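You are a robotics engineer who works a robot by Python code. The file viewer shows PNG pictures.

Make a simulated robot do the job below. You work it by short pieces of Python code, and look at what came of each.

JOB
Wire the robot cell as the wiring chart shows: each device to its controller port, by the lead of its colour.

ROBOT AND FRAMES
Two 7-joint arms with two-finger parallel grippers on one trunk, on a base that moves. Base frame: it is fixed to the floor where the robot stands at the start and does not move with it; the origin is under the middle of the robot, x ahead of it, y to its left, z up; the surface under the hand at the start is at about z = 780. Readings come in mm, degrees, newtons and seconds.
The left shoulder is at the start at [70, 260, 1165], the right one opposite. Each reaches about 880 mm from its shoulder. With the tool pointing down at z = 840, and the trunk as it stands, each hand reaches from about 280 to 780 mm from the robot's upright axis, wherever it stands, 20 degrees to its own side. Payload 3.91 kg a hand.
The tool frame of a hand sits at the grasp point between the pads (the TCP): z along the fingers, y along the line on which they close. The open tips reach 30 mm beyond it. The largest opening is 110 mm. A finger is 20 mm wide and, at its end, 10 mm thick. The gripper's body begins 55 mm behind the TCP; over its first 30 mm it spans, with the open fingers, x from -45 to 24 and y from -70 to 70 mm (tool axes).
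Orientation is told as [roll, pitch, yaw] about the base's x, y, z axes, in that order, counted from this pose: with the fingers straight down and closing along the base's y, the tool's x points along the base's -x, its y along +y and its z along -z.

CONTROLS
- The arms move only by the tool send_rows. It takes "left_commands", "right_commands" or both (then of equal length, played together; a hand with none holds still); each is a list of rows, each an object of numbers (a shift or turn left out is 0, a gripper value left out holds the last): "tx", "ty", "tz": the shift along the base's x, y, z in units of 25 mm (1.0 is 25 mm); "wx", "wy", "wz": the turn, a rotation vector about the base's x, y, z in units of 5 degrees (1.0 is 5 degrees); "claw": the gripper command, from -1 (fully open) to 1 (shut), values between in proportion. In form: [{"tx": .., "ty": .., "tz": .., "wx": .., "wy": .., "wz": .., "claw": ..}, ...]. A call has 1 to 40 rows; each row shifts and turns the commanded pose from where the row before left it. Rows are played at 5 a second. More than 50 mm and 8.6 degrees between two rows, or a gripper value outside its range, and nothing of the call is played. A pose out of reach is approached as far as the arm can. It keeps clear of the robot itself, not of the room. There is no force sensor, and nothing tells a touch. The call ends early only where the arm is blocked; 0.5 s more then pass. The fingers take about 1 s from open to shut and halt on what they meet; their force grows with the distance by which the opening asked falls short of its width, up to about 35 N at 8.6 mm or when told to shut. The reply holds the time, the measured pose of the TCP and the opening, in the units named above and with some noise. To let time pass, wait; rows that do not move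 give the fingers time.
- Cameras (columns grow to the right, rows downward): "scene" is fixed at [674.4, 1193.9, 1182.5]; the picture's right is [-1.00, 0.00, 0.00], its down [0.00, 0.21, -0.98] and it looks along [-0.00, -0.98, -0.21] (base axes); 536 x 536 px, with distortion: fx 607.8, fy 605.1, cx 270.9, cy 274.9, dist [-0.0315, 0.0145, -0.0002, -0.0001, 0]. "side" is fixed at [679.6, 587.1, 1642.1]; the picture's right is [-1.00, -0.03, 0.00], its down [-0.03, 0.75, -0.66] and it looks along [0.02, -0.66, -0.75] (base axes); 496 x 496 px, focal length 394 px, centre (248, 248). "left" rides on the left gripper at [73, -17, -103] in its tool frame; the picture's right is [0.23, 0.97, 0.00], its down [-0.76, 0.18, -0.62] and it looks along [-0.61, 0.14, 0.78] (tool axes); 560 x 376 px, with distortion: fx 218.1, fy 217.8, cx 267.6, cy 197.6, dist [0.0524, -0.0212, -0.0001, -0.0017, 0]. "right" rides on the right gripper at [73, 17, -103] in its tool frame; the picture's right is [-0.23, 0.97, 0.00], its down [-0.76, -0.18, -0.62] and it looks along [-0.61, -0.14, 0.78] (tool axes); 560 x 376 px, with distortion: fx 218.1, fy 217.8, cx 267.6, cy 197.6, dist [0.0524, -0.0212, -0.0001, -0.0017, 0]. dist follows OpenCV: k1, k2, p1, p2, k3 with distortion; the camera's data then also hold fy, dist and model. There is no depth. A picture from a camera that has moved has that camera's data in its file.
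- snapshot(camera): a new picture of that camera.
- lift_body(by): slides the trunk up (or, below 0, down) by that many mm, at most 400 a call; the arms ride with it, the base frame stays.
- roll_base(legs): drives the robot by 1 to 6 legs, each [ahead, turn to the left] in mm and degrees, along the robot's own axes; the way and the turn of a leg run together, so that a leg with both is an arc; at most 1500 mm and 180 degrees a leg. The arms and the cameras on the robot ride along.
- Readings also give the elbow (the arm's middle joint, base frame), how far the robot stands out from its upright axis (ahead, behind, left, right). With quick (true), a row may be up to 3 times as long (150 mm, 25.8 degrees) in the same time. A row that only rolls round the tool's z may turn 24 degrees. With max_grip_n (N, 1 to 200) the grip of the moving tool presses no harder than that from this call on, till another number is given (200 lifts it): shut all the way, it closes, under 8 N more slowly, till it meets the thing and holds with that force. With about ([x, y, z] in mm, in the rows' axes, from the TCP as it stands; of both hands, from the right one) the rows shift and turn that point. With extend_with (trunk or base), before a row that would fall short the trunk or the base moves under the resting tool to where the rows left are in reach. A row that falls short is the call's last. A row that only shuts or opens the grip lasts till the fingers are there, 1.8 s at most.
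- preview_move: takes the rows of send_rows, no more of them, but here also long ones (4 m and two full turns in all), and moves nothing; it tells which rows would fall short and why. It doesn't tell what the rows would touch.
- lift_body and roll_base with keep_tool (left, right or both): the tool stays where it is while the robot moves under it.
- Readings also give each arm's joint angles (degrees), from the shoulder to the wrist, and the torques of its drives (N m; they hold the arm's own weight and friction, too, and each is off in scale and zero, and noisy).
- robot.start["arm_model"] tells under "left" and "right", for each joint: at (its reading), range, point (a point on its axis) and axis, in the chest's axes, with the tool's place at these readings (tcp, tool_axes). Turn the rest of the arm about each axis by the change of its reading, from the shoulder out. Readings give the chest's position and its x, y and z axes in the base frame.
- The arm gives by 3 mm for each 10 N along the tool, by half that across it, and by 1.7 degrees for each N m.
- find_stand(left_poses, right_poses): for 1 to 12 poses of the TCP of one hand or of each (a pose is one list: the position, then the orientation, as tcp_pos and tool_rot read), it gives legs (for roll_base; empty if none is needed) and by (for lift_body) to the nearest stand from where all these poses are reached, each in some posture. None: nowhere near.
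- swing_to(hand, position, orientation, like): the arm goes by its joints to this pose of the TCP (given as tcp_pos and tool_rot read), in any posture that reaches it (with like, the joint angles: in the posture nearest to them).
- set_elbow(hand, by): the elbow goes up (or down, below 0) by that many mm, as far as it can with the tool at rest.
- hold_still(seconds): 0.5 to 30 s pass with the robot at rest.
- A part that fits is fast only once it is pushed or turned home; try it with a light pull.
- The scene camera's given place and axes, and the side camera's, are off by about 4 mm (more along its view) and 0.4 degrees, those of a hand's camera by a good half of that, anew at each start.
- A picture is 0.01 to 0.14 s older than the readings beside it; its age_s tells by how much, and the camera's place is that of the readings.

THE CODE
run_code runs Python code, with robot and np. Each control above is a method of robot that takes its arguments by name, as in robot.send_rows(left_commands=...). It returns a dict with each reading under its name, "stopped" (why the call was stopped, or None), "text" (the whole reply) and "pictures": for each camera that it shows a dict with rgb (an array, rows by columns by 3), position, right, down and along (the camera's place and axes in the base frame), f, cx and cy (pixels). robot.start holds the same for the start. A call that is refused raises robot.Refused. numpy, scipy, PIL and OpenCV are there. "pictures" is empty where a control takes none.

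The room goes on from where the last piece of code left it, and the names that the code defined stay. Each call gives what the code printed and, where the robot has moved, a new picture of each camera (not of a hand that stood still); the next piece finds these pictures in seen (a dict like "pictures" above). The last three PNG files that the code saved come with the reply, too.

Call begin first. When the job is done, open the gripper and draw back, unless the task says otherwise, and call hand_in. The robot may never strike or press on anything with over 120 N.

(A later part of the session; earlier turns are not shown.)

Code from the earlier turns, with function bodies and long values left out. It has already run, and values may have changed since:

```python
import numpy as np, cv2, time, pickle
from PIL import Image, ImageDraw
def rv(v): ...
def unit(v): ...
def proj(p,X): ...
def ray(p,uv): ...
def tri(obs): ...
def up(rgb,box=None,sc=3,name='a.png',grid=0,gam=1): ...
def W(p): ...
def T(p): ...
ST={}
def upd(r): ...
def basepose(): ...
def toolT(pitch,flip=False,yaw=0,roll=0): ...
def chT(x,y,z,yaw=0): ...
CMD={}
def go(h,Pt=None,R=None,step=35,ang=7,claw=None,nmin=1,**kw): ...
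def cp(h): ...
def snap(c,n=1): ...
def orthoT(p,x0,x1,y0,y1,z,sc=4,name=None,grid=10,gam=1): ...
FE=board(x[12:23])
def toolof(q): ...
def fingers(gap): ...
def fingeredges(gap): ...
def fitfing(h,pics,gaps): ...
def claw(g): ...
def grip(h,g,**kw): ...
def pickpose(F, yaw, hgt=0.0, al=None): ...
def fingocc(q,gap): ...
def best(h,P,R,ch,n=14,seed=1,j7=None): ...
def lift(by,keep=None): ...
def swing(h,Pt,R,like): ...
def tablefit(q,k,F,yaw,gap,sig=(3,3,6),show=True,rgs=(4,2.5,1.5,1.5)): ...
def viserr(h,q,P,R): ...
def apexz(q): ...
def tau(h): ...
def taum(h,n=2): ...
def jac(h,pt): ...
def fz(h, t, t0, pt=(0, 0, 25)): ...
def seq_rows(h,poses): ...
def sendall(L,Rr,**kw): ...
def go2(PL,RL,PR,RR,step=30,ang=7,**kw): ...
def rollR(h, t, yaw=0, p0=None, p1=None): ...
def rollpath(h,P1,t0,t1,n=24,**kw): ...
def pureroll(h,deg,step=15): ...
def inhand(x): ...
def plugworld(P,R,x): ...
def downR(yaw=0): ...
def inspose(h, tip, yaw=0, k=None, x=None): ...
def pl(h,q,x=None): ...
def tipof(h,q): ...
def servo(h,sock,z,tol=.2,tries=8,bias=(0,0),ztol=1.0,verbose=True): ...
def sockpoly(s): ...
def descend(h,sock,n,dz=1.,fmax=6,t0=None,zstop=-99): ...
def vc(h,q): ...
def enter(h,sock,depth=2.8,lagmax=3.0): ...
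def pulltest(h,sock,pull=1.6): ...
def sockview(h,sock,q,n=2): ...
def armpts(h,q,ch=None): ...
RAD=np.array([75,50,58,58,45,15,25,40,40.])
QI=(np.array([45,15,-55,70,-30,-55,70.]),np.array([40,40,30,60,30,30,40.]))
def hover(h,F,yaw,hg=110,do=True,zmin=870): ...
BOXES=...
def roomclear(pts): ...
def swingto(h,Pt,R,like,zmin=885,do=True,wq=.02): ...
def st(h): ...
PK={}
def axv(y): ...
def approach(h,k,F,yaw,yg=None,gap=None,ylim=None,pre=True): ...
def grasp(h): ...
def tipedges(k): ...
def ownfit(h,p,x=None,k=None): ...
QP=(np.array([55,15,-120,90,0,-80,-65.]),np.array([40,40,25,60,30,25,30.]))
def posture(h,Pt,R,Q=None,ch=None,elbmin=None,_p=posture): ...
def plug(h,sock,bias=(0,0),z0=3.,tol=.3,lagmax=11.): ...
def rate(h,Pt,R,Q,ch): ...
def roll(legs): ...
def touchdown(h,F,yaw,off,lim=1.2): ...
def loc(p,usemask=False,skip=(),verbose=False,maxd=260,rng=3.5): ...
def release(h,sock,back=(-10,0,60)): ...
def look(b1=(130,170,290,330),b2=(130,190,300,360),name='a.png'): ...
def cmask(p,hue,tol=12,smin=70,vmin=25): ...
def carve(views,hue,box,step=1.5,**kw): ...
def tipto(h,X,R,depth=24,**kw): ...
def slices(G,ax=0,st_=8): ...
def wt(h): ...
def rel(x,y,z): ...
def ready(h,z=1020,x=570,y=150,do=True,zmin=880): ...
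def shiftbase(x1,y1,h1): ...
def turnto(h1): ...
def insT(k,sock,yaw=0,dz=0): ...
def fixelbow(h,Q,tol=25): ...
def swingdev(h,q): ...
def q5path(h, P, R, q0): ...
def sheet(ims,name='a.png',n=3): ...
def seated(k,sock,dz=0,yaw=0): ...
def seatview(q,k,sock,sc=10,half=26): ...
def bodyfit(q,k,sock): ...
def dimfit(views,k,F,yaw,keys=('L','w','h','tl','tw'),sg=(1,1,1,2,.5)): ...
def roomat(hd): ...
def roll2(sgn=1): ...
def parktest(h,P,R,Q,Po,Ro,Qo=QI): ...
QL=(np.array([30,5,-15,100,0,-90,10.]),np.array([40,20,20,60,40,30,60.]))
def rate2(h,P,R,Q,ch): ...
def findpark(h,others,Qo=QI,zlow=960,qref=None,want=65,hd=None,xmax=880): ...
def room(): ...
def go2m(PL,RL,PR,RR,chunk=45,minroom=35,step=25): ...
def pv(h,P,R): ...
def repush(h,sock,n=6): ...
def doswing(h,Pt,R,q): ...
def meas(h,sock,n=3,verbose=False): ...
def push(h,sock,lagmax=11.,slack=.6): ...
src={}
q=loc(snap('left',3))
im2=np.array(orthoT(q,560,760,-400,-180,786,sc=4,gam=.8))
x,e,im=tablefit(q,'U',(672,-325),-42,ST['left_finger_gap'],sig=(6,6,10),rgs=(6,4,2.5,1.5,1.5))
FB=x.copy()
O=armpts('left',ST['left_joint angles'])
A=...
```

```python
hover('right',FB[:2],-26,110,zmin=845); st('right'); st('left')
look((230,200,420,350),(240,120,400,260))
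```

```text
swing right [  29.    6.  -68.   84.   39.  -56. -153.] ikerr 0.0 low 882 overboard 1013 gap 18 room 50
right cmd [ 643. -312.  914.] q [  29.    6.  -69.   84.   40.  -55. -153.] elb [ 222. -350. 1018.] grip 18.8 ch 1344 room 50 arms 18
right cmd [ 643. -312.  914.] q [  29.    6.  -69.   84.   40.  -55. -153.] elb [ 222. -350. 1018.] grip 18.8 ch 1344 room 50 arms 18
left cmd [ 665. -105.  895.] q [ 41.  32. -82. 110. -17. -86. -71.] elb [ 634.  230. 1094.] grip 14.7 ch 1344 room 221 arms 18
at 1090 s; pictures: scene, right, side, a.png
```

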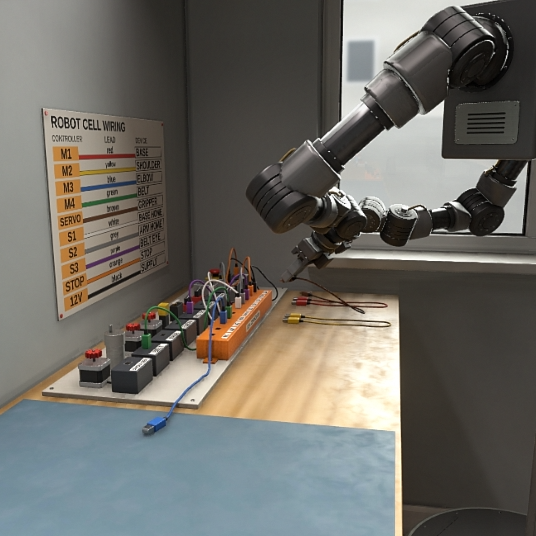

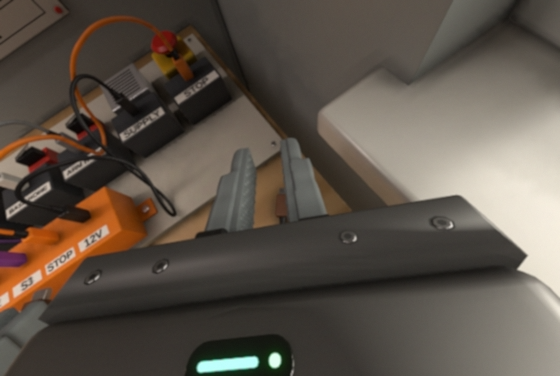

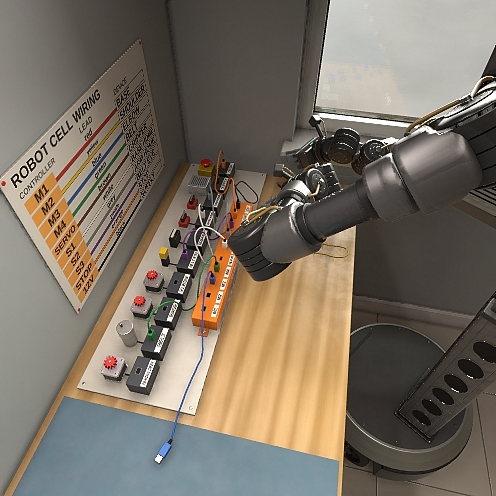

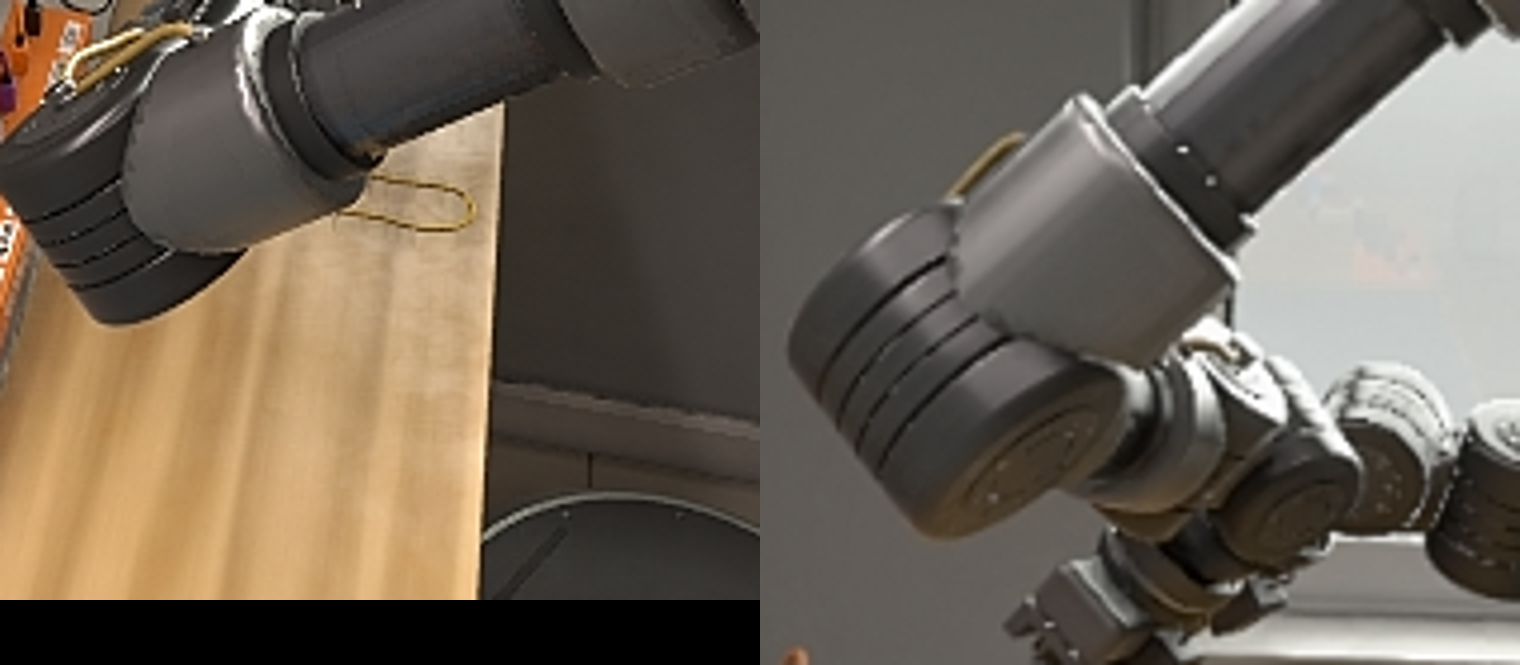

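```python
y=-31
for hg in (80,50):
    Fg=FB[:2]-13*axv(FB[2])+13*axv(y); P,R=pickpose(Fg,y,hg); go('right',P,R,step=20,claw=claw(30)); st('right')
    if room()<20: raise RuntimeError('room')
upd(robot.hold_still(seconds=.6)); q=loc(snap('right',3)); x,e,im=tablefit(q,'U',FB[:2],FB[2],ST['right_finger_gap']); print(x,e,q['ng'],viserr('right',q,P,R)[0]); sheet([im])
```

```text
right cmd [ 646. -308.  884.] q [  30.    3.  -74.   76.   45.  -54. -149.] elb [ 237. -334. 1021.] grip 30.0 ch 1344 room 40 arms 15
right cmd [ 646. -308.  854.] q [  29.    2.  -74.   70.   42.  -49. -145.] elb [ 235. -324. 1017.] grip 30.0 ch 1344 room 28 arms 23
[ 675.4  -326.62  -38.21] 0.25453568445125113 1 [ 2.44  0.54 -1.17]
at 1093 s; pictures: scene, right, side, a.png
```

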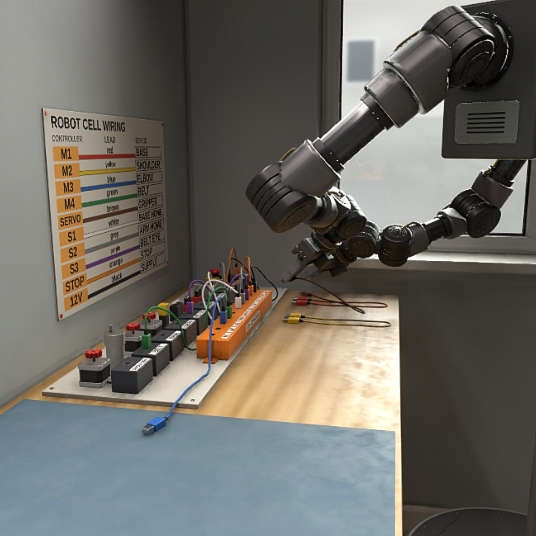

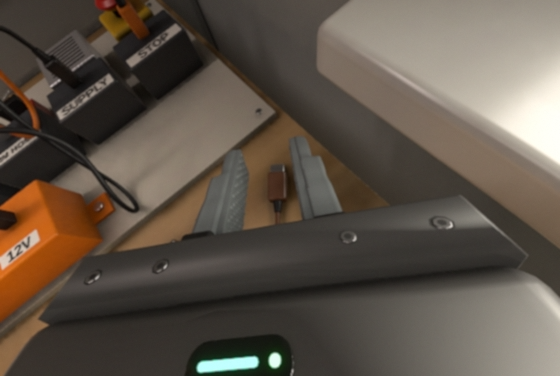

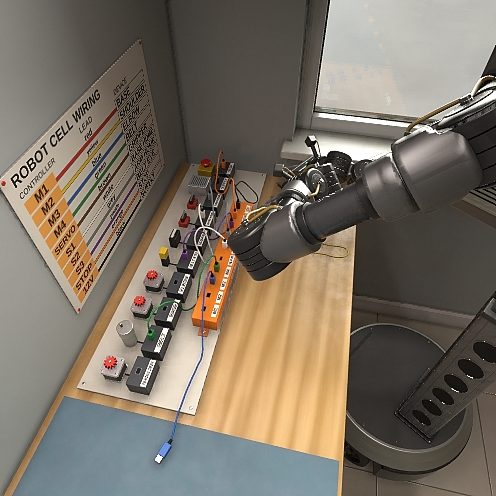

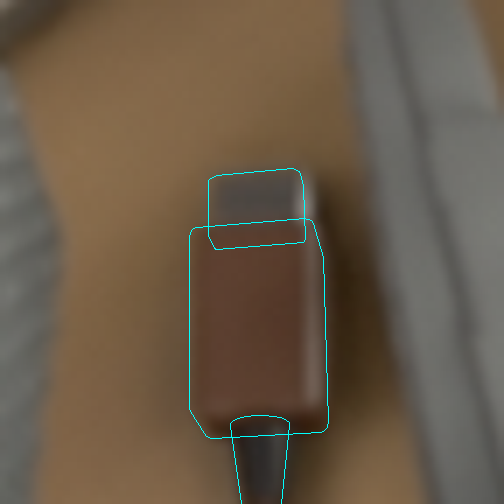

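```python
ims=approach('right','U',x[:2],x[2],ylim=(-34,0),pre=False); ims+=approach('right','U',PK['right']['F'],PK['right']['yaw'],ylim=(-34,0),pre=False); sheet(ims); print(PK['right'])
```

```text
fit 20 [ 674.5  -326.3   -39.71] 0.21 ng 0 viserr [ 1.29 -0.24 -2.3 ]
right cmd [ 647. -306.  824.] q [  28.   -2.  -73.   60.   42.  -45. -141.] elb [ 245. -301. 1017.] grip 26.9 ch 1344 room 32 arms 14
 fit 20 [ 674.74 -327.33  -39.64] 0.22 ng 0 viserr [ 1.77  0.64 -2.59]
right cmd [ 646. -306.  824.] q [  28.   -2.  -74.   60.   42.  -45. -141.] elb [ 244. -301. 1016.] grip 26.9 ch 1344 room 34 arms 13
{'k': 'U', 'Fg': array([ 675.51, -326.31]), 'y': -34.0, 'off': array([1.24, 0.45, 0.  ]), 'F': array([ 674.74, -327.33]), 'yaw': np.float64(-39.639594430687914)}
at 1096 s; pictures: scene, right, side, a.png
```

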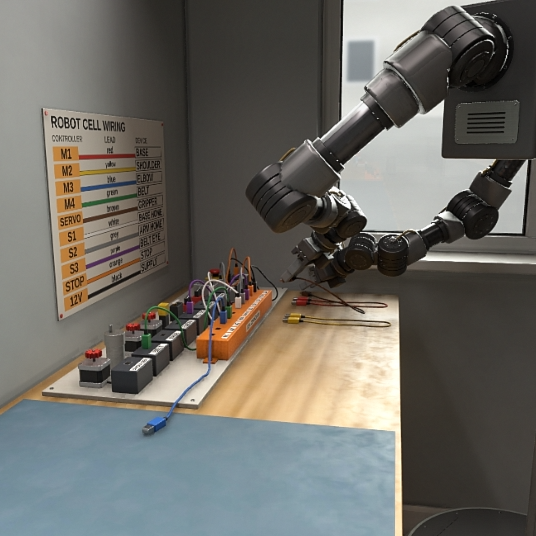

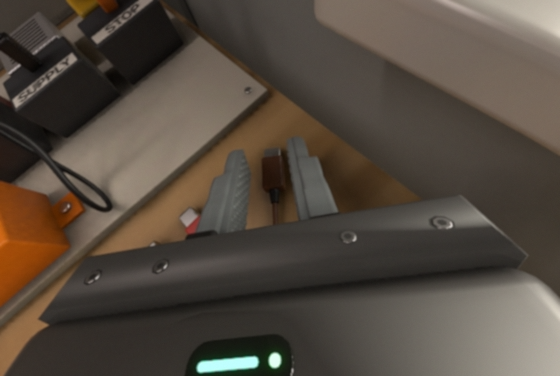

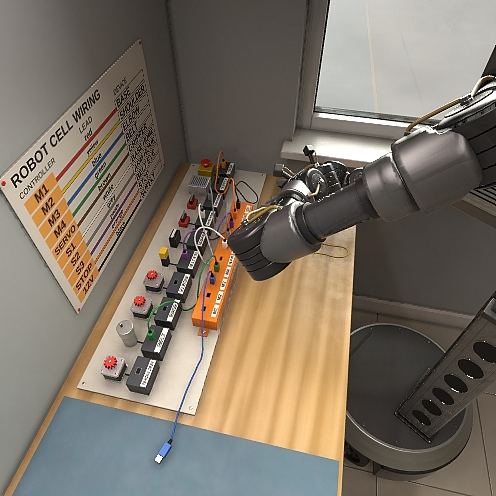

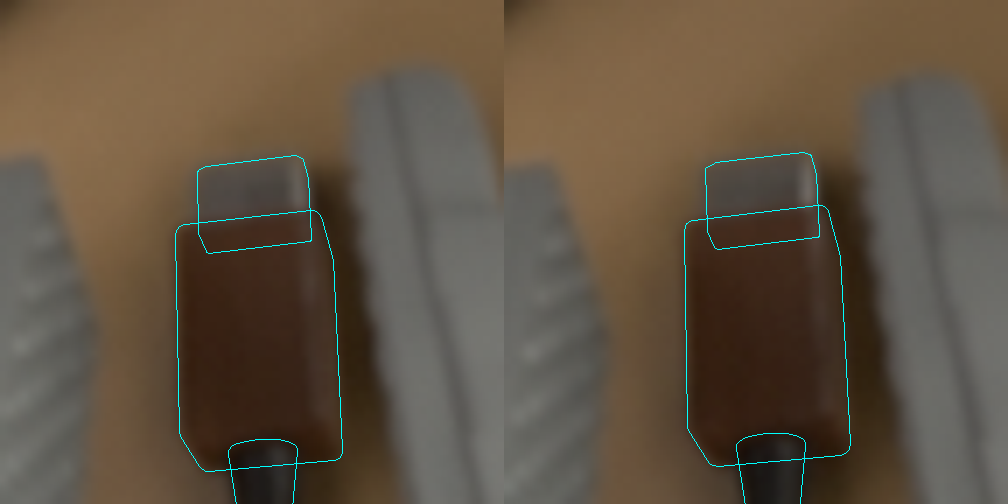

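```python
ims=grasp('right'); sheet(ims); st('right')
```

```text
touch [(1.8, 0.0), (1.2, 0.3), (0.6, 0.1), (-0.0, 2.4)]
 apex [ 661.28 -317.52  783.1 ] [ 662.83 -317.85  781.91] 0 grip 14.9
 inhand [16.23  3.35 -0.13] [-0.34  0.36  0.01 -0.05] [16.14  3.35  0.53] [ 0.52 -0.55  0.03 -0.07]
right cmd [ 648. -306.  826.] q [  29.   -2.  -74.   61.   42.  -46. -141.] elb [ 245. -302. 1017.] grip 14.9 ch 1344 room 32 arms 14
at 1106 s; pictures: scene, right, side, a.png
```

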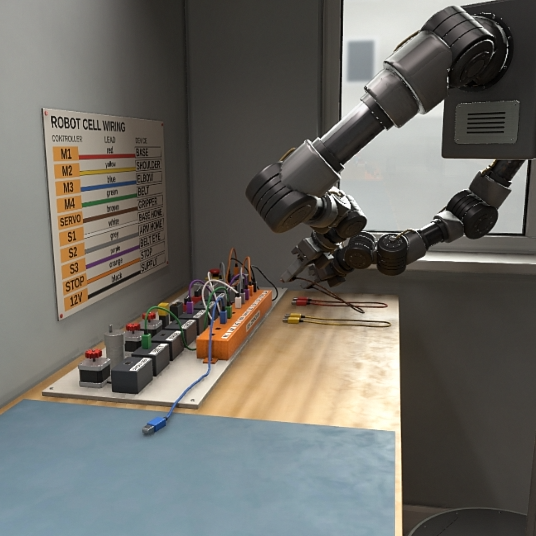

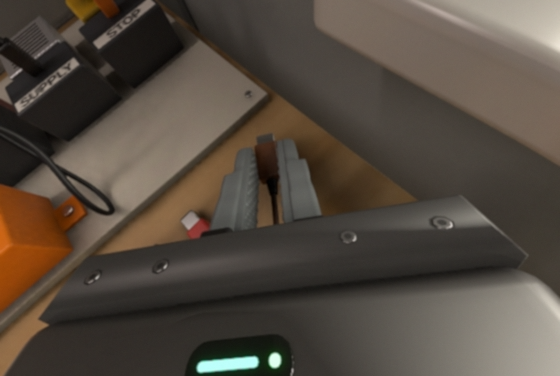

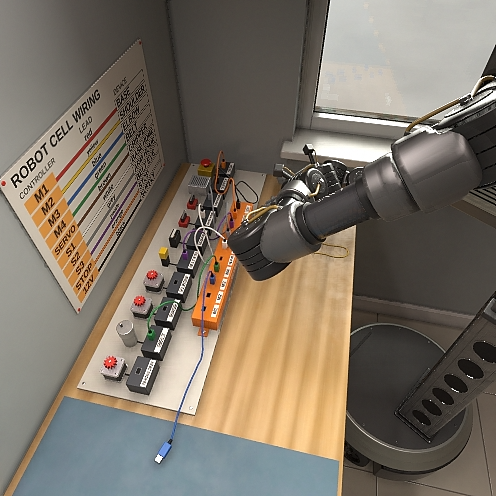

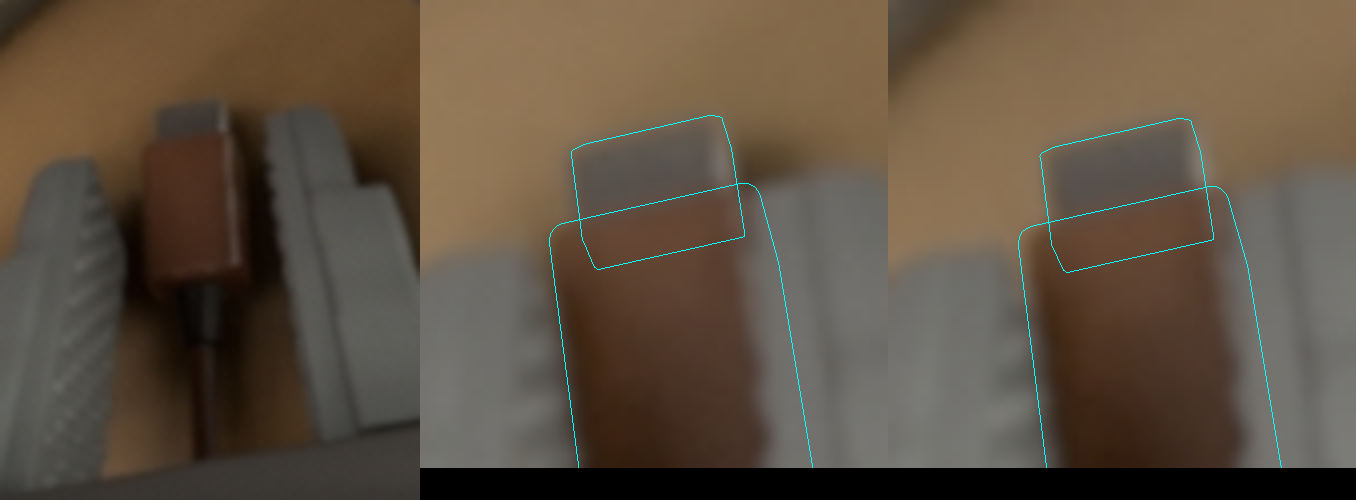

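```python
go2m([665,-85,935],None,cp('right')+[0,5,60],toolT(40,True,-30),minroom=25)
st('left');st('right')
go2m([650,-45,1030],toolT(44,True,-15),[625,-280,1020],toolT(44,True,-22),minroom=30)
st('left');st('right')
look((230,180,420,350),(240,120,400,290))
```

```text
room [35, 52]
left cmd [665. -85. 935.] q [ 35.  35. -72. 118. -10. -90. -85.] elb [ 617.  261. 1082.] grip 14.7 ch 1344 room 251 arms 43
right cmd [ 648. -301.  886.] q [  29.    0.  -58.   79.   23.  -69. -147.] elb [ 246. -321. 1022.] grip 14.9 ch 1344 room 52 arms 43
room [69, 82, 85, 81]
left cmd [ 650.  -45. 1030.] q [  28.   35.  -57.  135.   -1. -109. -104.] elb [ 596.  276. 1065.] grip 14.7 ch 1344 room 327 arms 46
right cmd [ 625. -280. 1020.] q [  35.    6.  -59.  103.   20.  -88. -149.] elb [ 251. -366. 1041.] grip 14.9 ch 1344 room 81 arms 46
at 1112 s; pictures: scene, right, left, side, a.png
```

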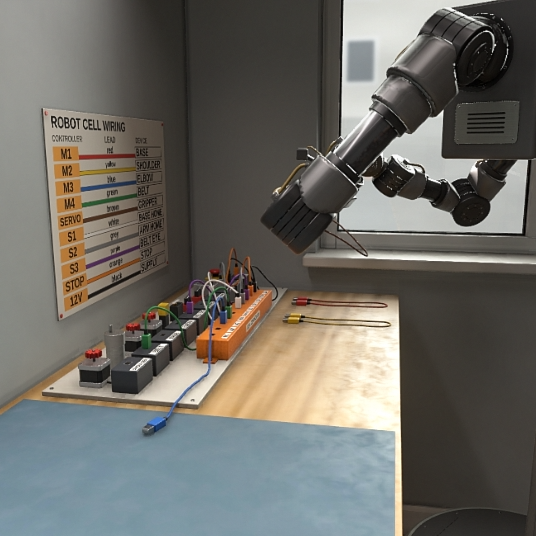

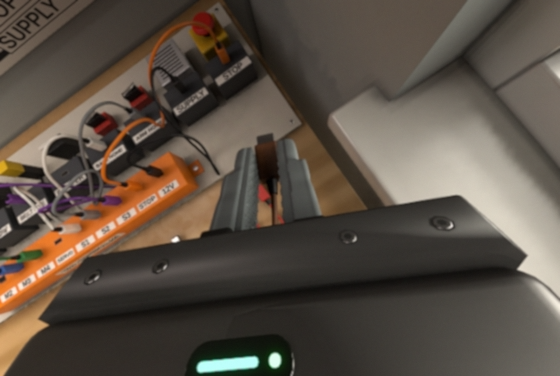

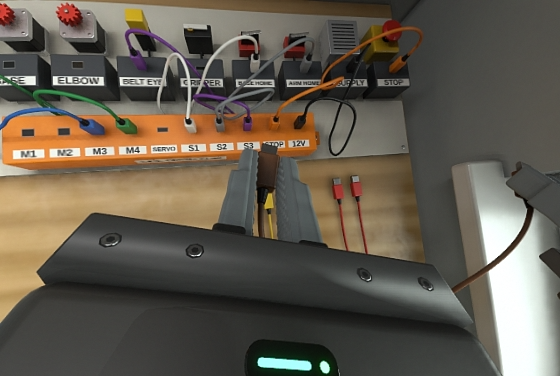

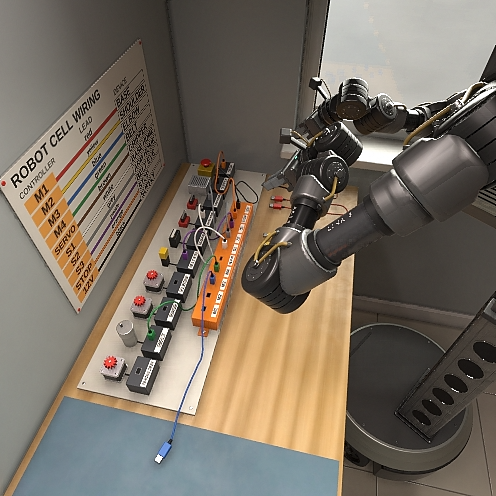

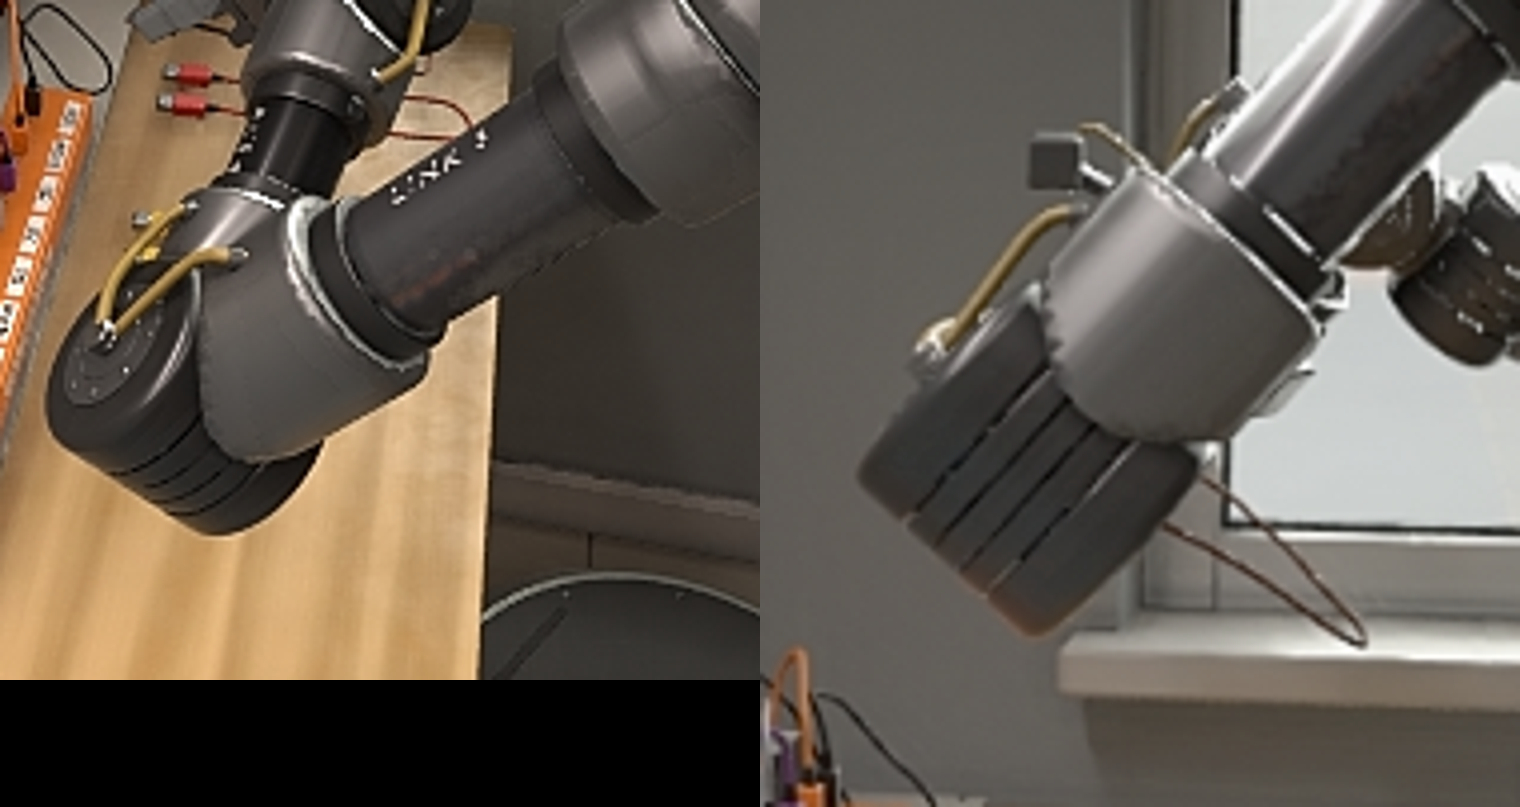

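```python
print(roomat(3)); 
for hd in (0,6,12):
    ch=chT(*basepose()[:2],1303,hd)
    for h,s in (('right','GRIPPER'),('left','SERVO')):
        P,R=insT('U',s); print(hd,h,rate2(h,P,R,QI,ch))
turnto(3); st('left'); st('right')
```

```text
[80, 95, 113, 149]
0 right r m22 r144
0 left l m29 r236
6 right r m29 r144
6 left l m23 r236
12 right r m35 r144
12 left l m17 r236
base [147.2  19.8   3.1] None
[147.2  19.8   3.1]
left cmd [ 590.  264. 1030.] q [  28.   35.  -57.  135.   -1. -109. -103.] elb [ 361.  491. 1065.] grip 14.7 ch 1344 room 389 arms 46
right cmd [ 712.   60. 1020.] q [  35.    6.  -59.  103.   20.  -88. -149.] elb [ 461. -230. 1041.] grip 14.9 ch 1344 room 150 arms 46
at 1114 s; pictures: scene, right, left, side
```

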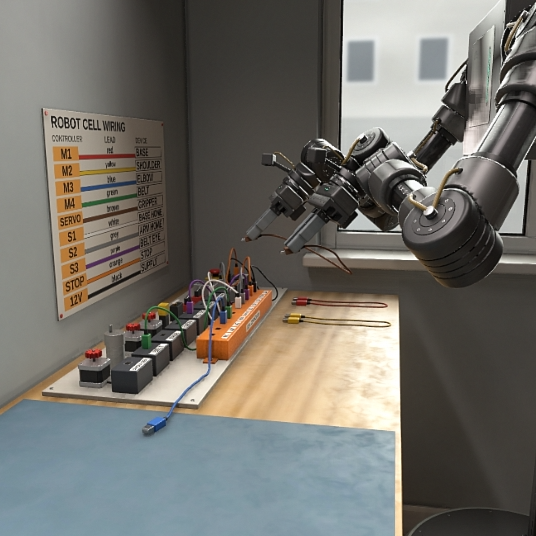

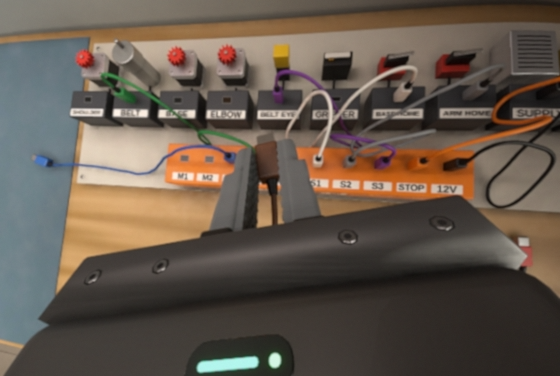

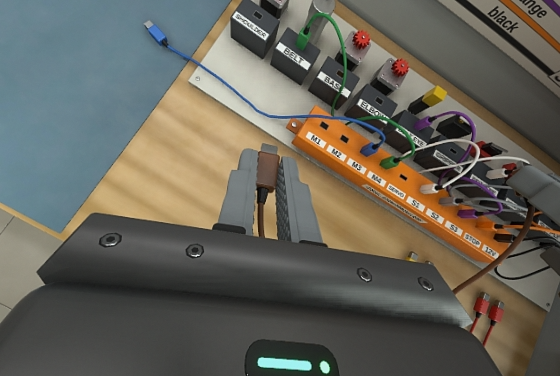

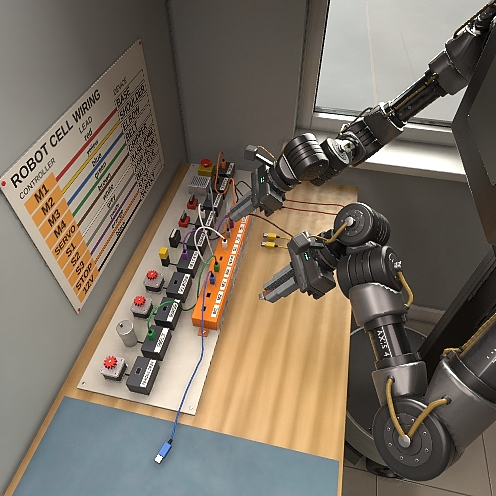

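```python
go2m([690,155,1035],toolT(40,True),[690,-90,1035],toolT(40,True)); st('left'); st('right')
print(src['pureroll'][1] if 'pureroll' in src else '')
for h,sg in (('left',-180),('right',180)):
    R=CMD[h][1]@rv([0,0,sg]); print(h,posture(h,cp(h),R,QI)[0].round())
print(QI,QP,QL)
```

```text
room [133, 118, 105, 99]
left cmd [ 690.  155. 1035.] q [  27.   12.  -43.  116.    9.  -98. -146.] elb [ 391.  355. 1021.] grip 14.7 ch 1344 room 291 arms 56
right cmd [ 690.  -90. 1035.] q [  31.   21.  -53.  120.   23. -101. -145.] elb [ 440. -332. 1043.] grip 14.9 ch 1344 room 99 arms 56

left [ 23.   5. -29. 116. -19. -98.  45.]
right [  21.   10.  -29.  120.  -15. -100.   48.]
(array([ 45.,  15., -55.,  70., -30., -55.,  70.]), array([40., 40., 30., 60., 30., 30., 40.])) (array([  55.,   15., -120.,   90.,    0.,  -80.,  -65.]), array([40., 40., 25., 60., 30., 25., 30.])) (array([ 30.,   5., -15., 100.,   0., -90.,  10.]), array([40., 20., 20., 60., 40., 30., 60.]))
at 1119 s; pictures: scene, right, left, side
```

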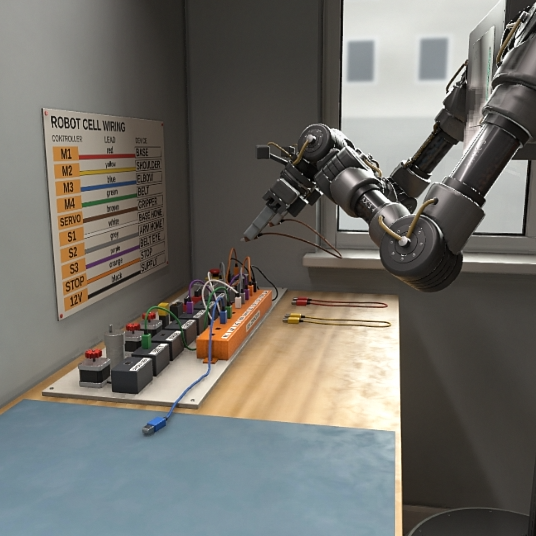

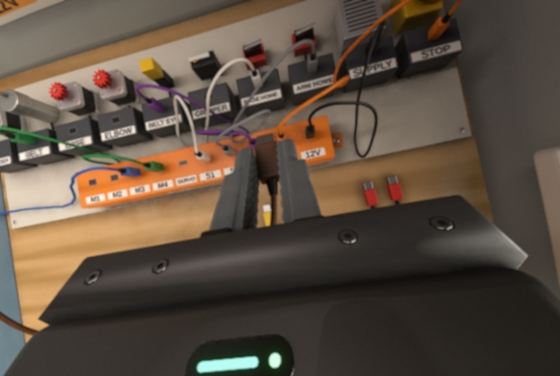

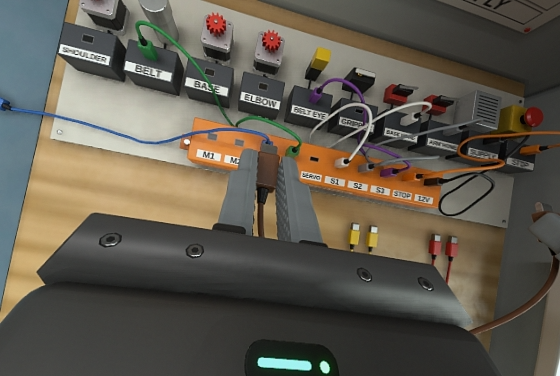

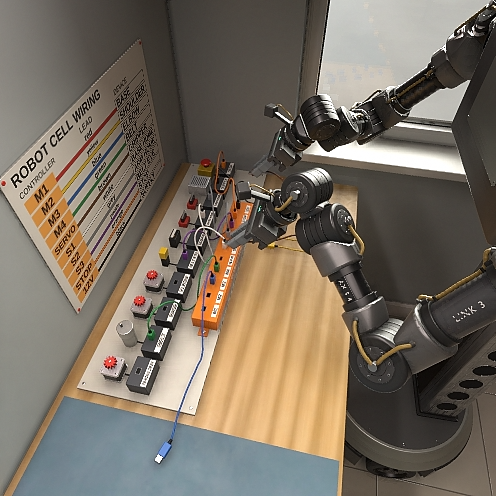

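```python
qa=loc(snap('left',4)); qb=loc(snap('right',4)); print(qa['ng'],qb['ng'])
def around(q,P,half=45,sc=7,gam=.75,marks=()):
    u=proj(q,W(P)); im=up(q['rgb'],(u[0]-half,u[1]-half,u[0]+half,u[1]+half),sc,None,gam=gam); d=ImageDraw.Draw(im)
    for m in marks:
        v=proj(q,W(m)); x=(v[0]-int(u[0]-half)+.5)*sc; y=(v[1]-int(u[1]-half)+.5)*sc; d.ellipse([x-3,y-3,x+3,y+3],outline=(0,255,255))
    return np.array(im)
mk=[FE['GRIPPER'],FE['SERVO']]
sheet([around(qq,np.array([820,20,850.]),half=55,sc=7,marks=mk) for qq in (qa,qb)],'b.png')
roll2()
```

```text
0 0
right cmd [ 690.  -90. 1035.] q [  37.   24.  -64.  120.   39. -101.  -60.] elb [ 466. -347. 1068.] grip 14.9 ch 1345 room 100 arms 131
right cmd [ 690.  -90. 1035.] q [  30.   20.  -51.  120.   18. -100.   38.] elb [ 435. -329. 1039.] grip 14.9 ch 1345 room 96 arms 55
left cmd [ 690.  155. 1035.] q [  41.   18.  -70.  114.   56. -100.   13.] elb [ 449.  391. 1075.] grip 14.7 ch 1345 room 290 arms 55
at 1124 s; pictures: scene, right, left, side, b.png
```

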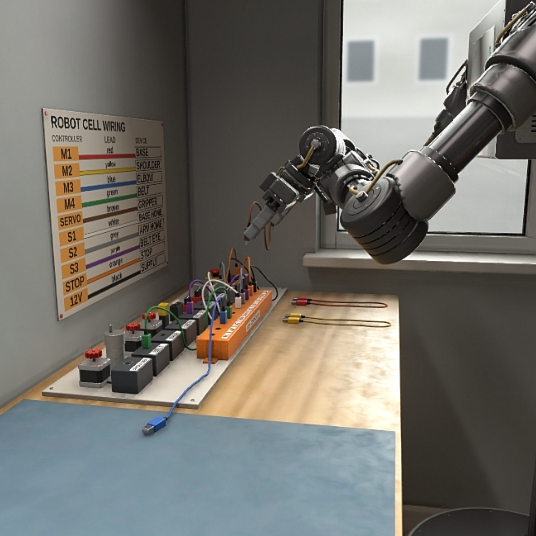

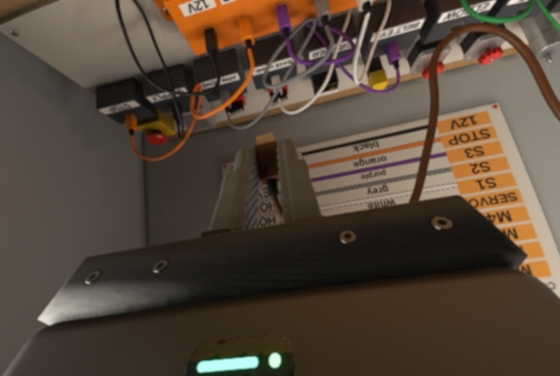

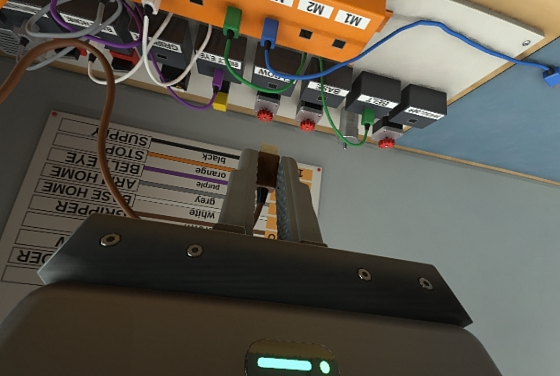

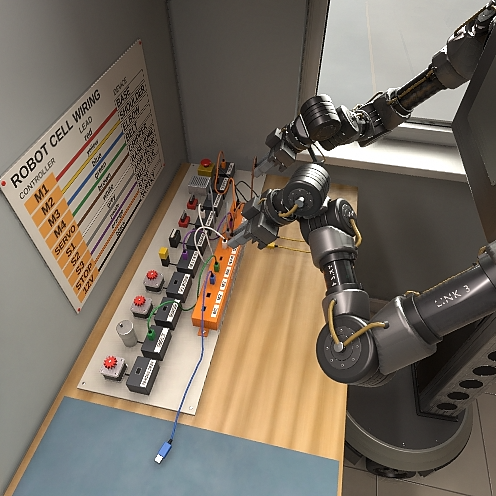

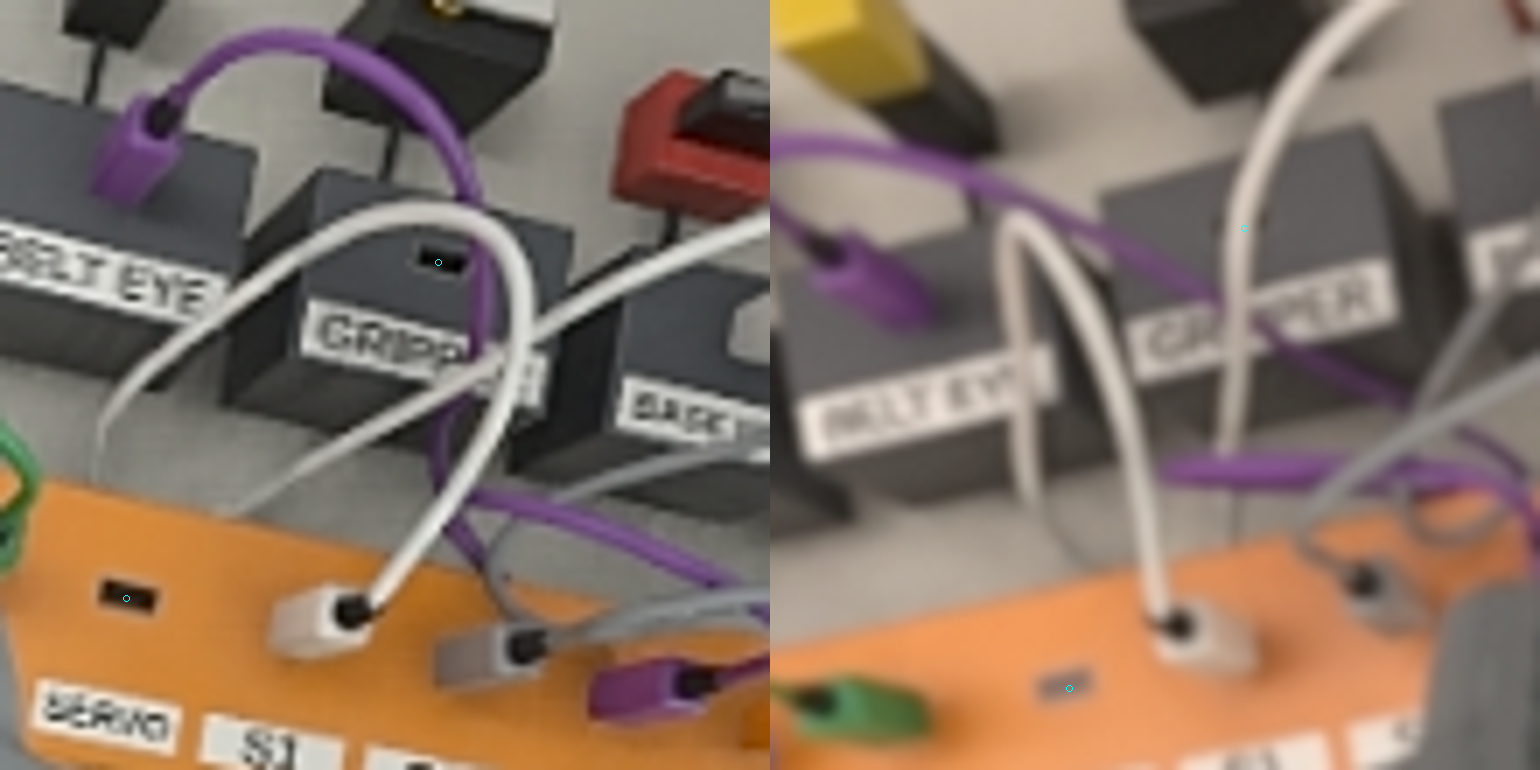

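```python
P,R=inspose('right',FE['GRIPPER']-[0,0,9]); print(P, T(R[:,2]),T(R[:,0]))
for nme,a in (('tipA',[10,0,30]),('tipB',[-10,0,30]),('f0',[10,0,0]),('f-30',[10,0,-30]),('f-55',[10,0,-55]),('body',[24,0,-55]),('body2',[24,0,-85]),('cam',[73,17,-103])):
    print(nme,(P+T(R@np.array(a,float))).round())
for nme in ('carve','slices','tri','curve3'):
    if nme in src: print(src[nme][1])
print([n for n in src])
```

```text
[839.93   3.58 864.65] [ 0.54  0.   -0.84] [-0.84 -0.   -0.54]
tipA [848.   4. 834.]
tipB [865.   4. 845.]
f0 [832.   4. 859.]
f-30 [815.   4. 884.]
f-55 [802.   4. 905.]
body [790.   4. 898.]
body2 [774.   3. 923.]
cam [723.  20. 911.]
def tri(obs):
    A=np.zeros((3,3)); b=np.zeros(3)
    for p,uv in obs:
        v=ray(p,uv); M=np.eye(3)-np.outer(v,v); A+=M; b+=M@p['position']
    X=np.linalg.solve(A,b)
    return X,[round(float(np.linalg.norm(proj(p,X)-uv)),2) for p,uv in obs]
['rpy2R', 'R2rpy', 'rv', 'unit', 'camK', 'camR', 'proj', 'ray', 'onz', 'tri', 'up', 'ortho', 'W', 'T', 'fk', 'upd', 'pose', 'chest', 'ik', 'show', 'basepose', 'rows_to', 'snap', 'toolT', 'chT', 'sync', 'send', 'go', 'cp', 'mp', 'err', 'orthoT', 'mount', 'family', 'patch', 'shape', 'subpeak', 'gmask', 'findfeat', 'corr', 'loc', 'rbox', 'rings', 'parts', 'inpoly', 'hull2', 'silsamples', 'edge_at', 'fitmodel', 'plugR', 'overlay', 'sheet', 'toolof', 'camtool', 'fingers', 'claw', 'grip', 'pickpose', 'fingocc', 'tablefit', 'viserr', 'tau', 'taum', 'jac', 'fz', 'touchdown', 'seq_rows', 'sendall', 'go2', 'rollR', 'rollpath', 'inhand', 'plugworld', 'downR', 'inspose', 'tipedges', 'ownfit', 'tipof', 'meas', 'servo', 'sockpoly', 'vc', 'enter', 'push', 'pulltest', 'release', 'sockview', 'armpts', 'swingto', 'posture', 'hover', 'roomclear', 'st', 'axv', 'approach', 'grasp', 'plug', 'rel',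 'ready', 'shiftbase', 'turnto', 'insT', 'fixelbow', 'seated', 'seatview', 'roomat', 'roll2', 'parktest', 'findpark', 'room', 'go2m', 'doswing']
at 1124 s; pictures: none, as the robot has not moved
```

```python
def uncrop(q,P,half,sc,pts,x0=0,y0=0):
    u=proj(q,W(P)); pts=np.array(pts,float); return np.c_[(pts[:,0]-x0)/sc-.5+int(u[0]-half),(pts[:,1]-y0)/sc-.5+int(u[1]-half)]
def dens(p,n=20):
    p=np.array(p,float); t=np.arange(len(p)); tt=np.linspace(0,len(p)-1,(len(p)-1)*n+1); return np.c_[np.interp(tt,t,p[:,0]),np.interp(tt,t,p[:,1])]
def curvetri(q1,p1,q2,p2):
    D=dens(p2); V=np.array([ray(q2,u) for u in D]); b=q2['position']-q1['position']
    for u in p1:
        n=unit(np.cross(ray(q1,u),b)); s=V@n; out=[]
        for i in np.where(s[:-1]*s[1:]<0)[0]:
            X,_=tri([(q1,u),(q2,D[i])]); out.append(T(X).round())
        print('  ',*out)
C0=np.array([820,20,850.])
A=lambda p:uncrop(qa,C0,55,7,p); B=lambda p:uncrop(qb,C0,55,7,p,770)
print('purple'); curvetri(qa,A([(200,65),(250,42),(300,42),(360,68),(420,112),(460,170),(480,240),(482,300),(478,350),(445,420)]),qb,B([(740,150),(770,145),(850,148),(930,168),(1020,205),(1110,245),(1200,292),(1290,345),(1400,405),(1500,455)]))
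print('white BH'); curvetri(qa,A([(770,222),(700,250),(620,290),(540,335),(450,385),(370,430),(300,470)]),qb,B([(1390,0),(1330,50),(1280,115),(1245,190),(1235,270),(1235,360),(1228,450)]))
print('white S1'); curvetri(qa,A([(420,550),(470,480),(510,400),(522,330),(510,260),(480,222),(430,208),(370,220),(300,255),(230,300),(170,345),(115,400)]),qb,B([(1160,610),(1145,500),(1120,400),(1085,310),(1045,240),(1020,215),(1005,250),(1012,350),(1025,480)]))
```

```text
purple
   [888.  70. 835.]
   [877.  70. 864.]
   [866.  67. 885.]
   [860.  57. 892.]
   [854.  45. 893.]
   [848.  33. 888.]
   [842.  20. 877.]
   [837.  10. 863.]
   [833.   2. 851.]
   [829.  -9. 822.]
white BH
   [855. -35. 885.]
   [848. -23. 882.]
   [840. -13. 875.]
   [834.  -4. 863.]
   [827.   5. 846.]
   [819.  14. 831.]
  
white S1
   [780.  19. 872.]
   [793.  15. 880.]
   [807.  14. 887.] [799.  24. 904.]
   [820.  15. 890.] [813.  23. 903.]
   [832.  20. 889.] [828.  25. 898.]
   [841.  25. 885.] [839.  27. 888.]
   [847.  31. 874.] [845.  32. 877.]
   [851.  35. 858.] [845.  40. 868.]
   [850.  40. 837.] [842.  48. 855.]
   [847.  47. 816.] [836.  56. 841.]
   [842.  53. 797.] [828.  64. 829.]
   [832.  60. 780.]
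at 1124 s; pictures: none, as the robot has not moved
```

```python
PR_,RR_=inspose('right',FE['GRIPPER']+[-20,0,175]); PL_,RL_=inspose('left',[815,240,829+190])
go2m(PL_,RL_,PR_,RR_); lift(-40); st('left'); st('right')
look((170,170,330,330),(190,170,330,330))
```

```text
room [113, 142, 178, 165]
left cmd [ 795.  243. 1022.] q [ 39.   4. -30.  93.  58. -99. -30.] elb [ 462.  309. 1028.] grip 14.7 ch 1304 room 189 arms 52
right cmd [ 818.    4. 1008.] q [ 42.  -4. -39.  83.  21. -93.  20.] elb [ 498. -176. 1041.] grip 14.9 ch 1304 room 166 arms 52
at 1130 s; pictures: scene, right, left, side, a.png
```

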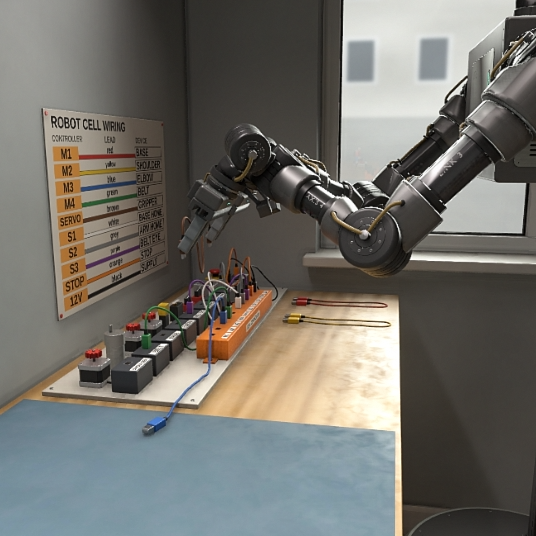

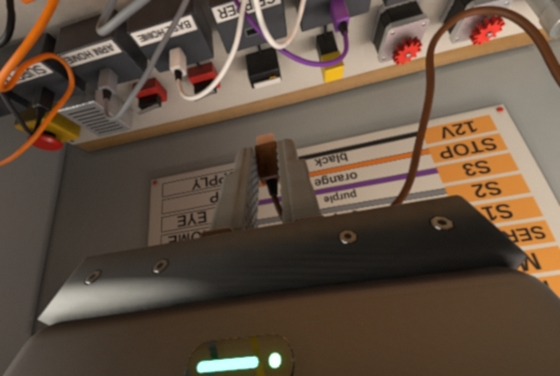

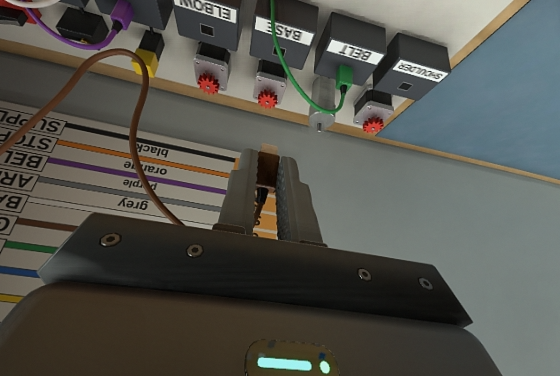

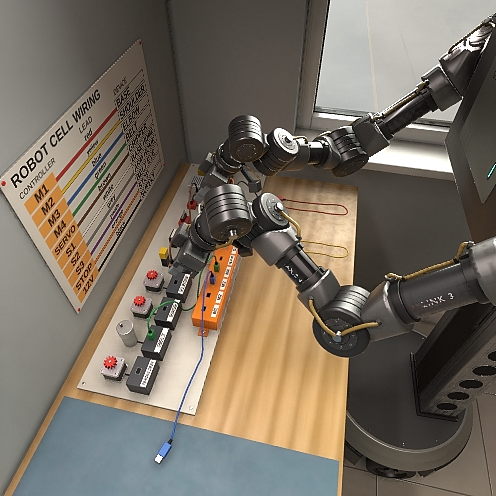

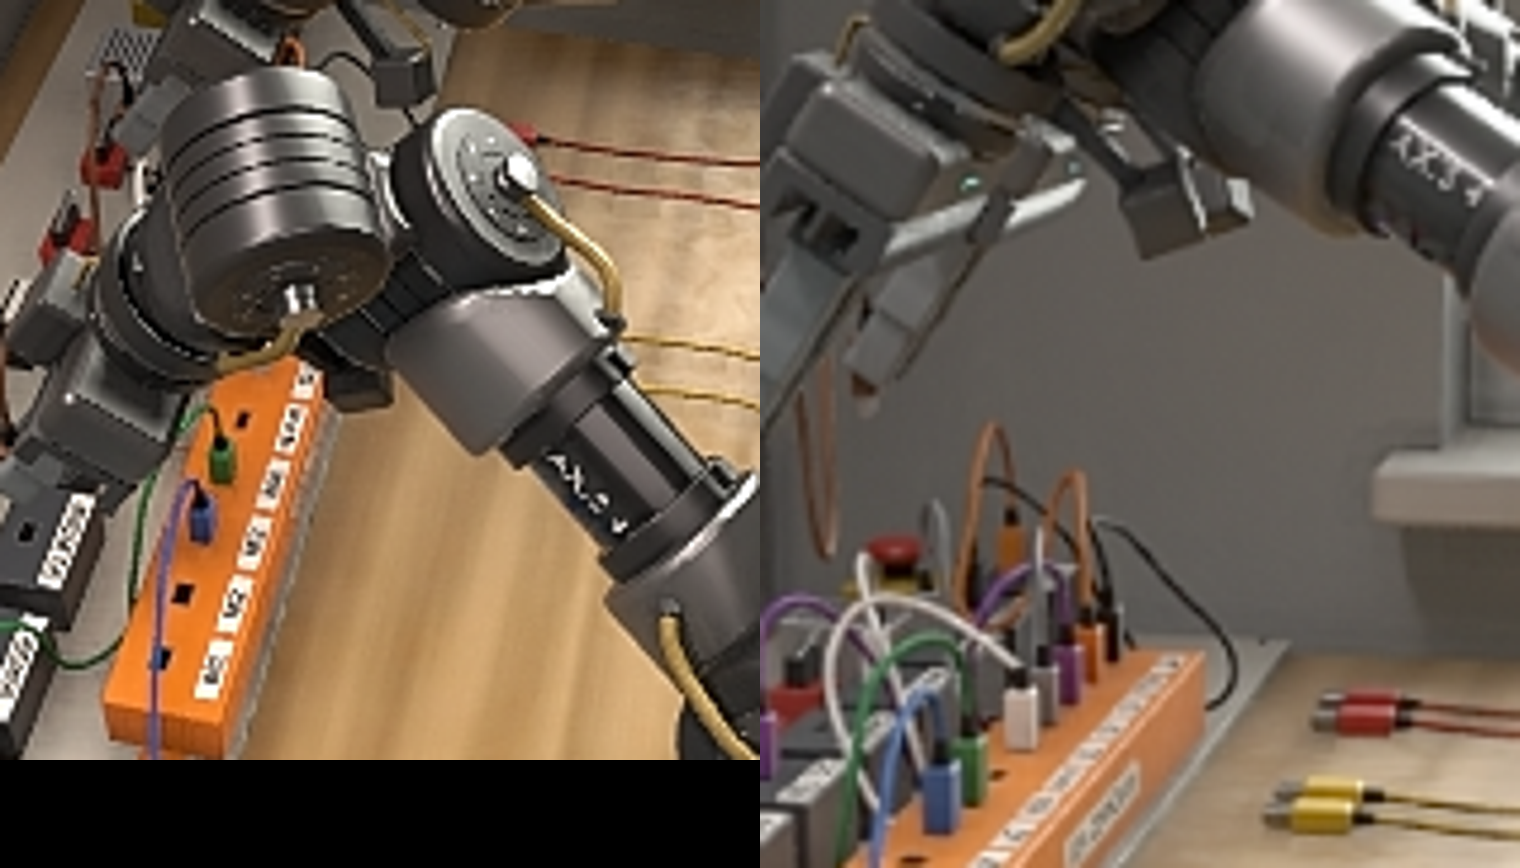

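```python
PR_,RR_=inspose('right',FE['GRIPPER']+[4,0,80]); PL_,RL_=inspose('left',[815,275,829+160])
go2m(PL_,RL_,PR_,RR_); d,rot,q=meas('right','GRIPPER'); print(d,rot,q['ng'])
PR_,RR_=inspose('right',FE['GRIPPER']+[4,0,45]); go('right',PR_,RR_,step=12); d,rot,q=meas('right','GRIPPER'); print(d,rot,q['ng'],[n for n,e in q['feat']]); st('right')
look((170,170,330,330),(160,210,300,350))
```

```text
room [154, 139]
[ 0.85  0.03 80.13] [ 0.1   0.42 -0.15] 0
[ 1.48 -2.4  44.84] [ 0.2   0.49 -0.12] 1 ['ELBOW']
right cmd [844.   4. 919.] q [ 39.  -7. -33.  68.  15. -77.  22.] elb [ 484. -159. 1029.] grip 14.9 ch 1304 room 138 arms 123
at 1134 s; pictures: scene, right, left, side, a.png
```

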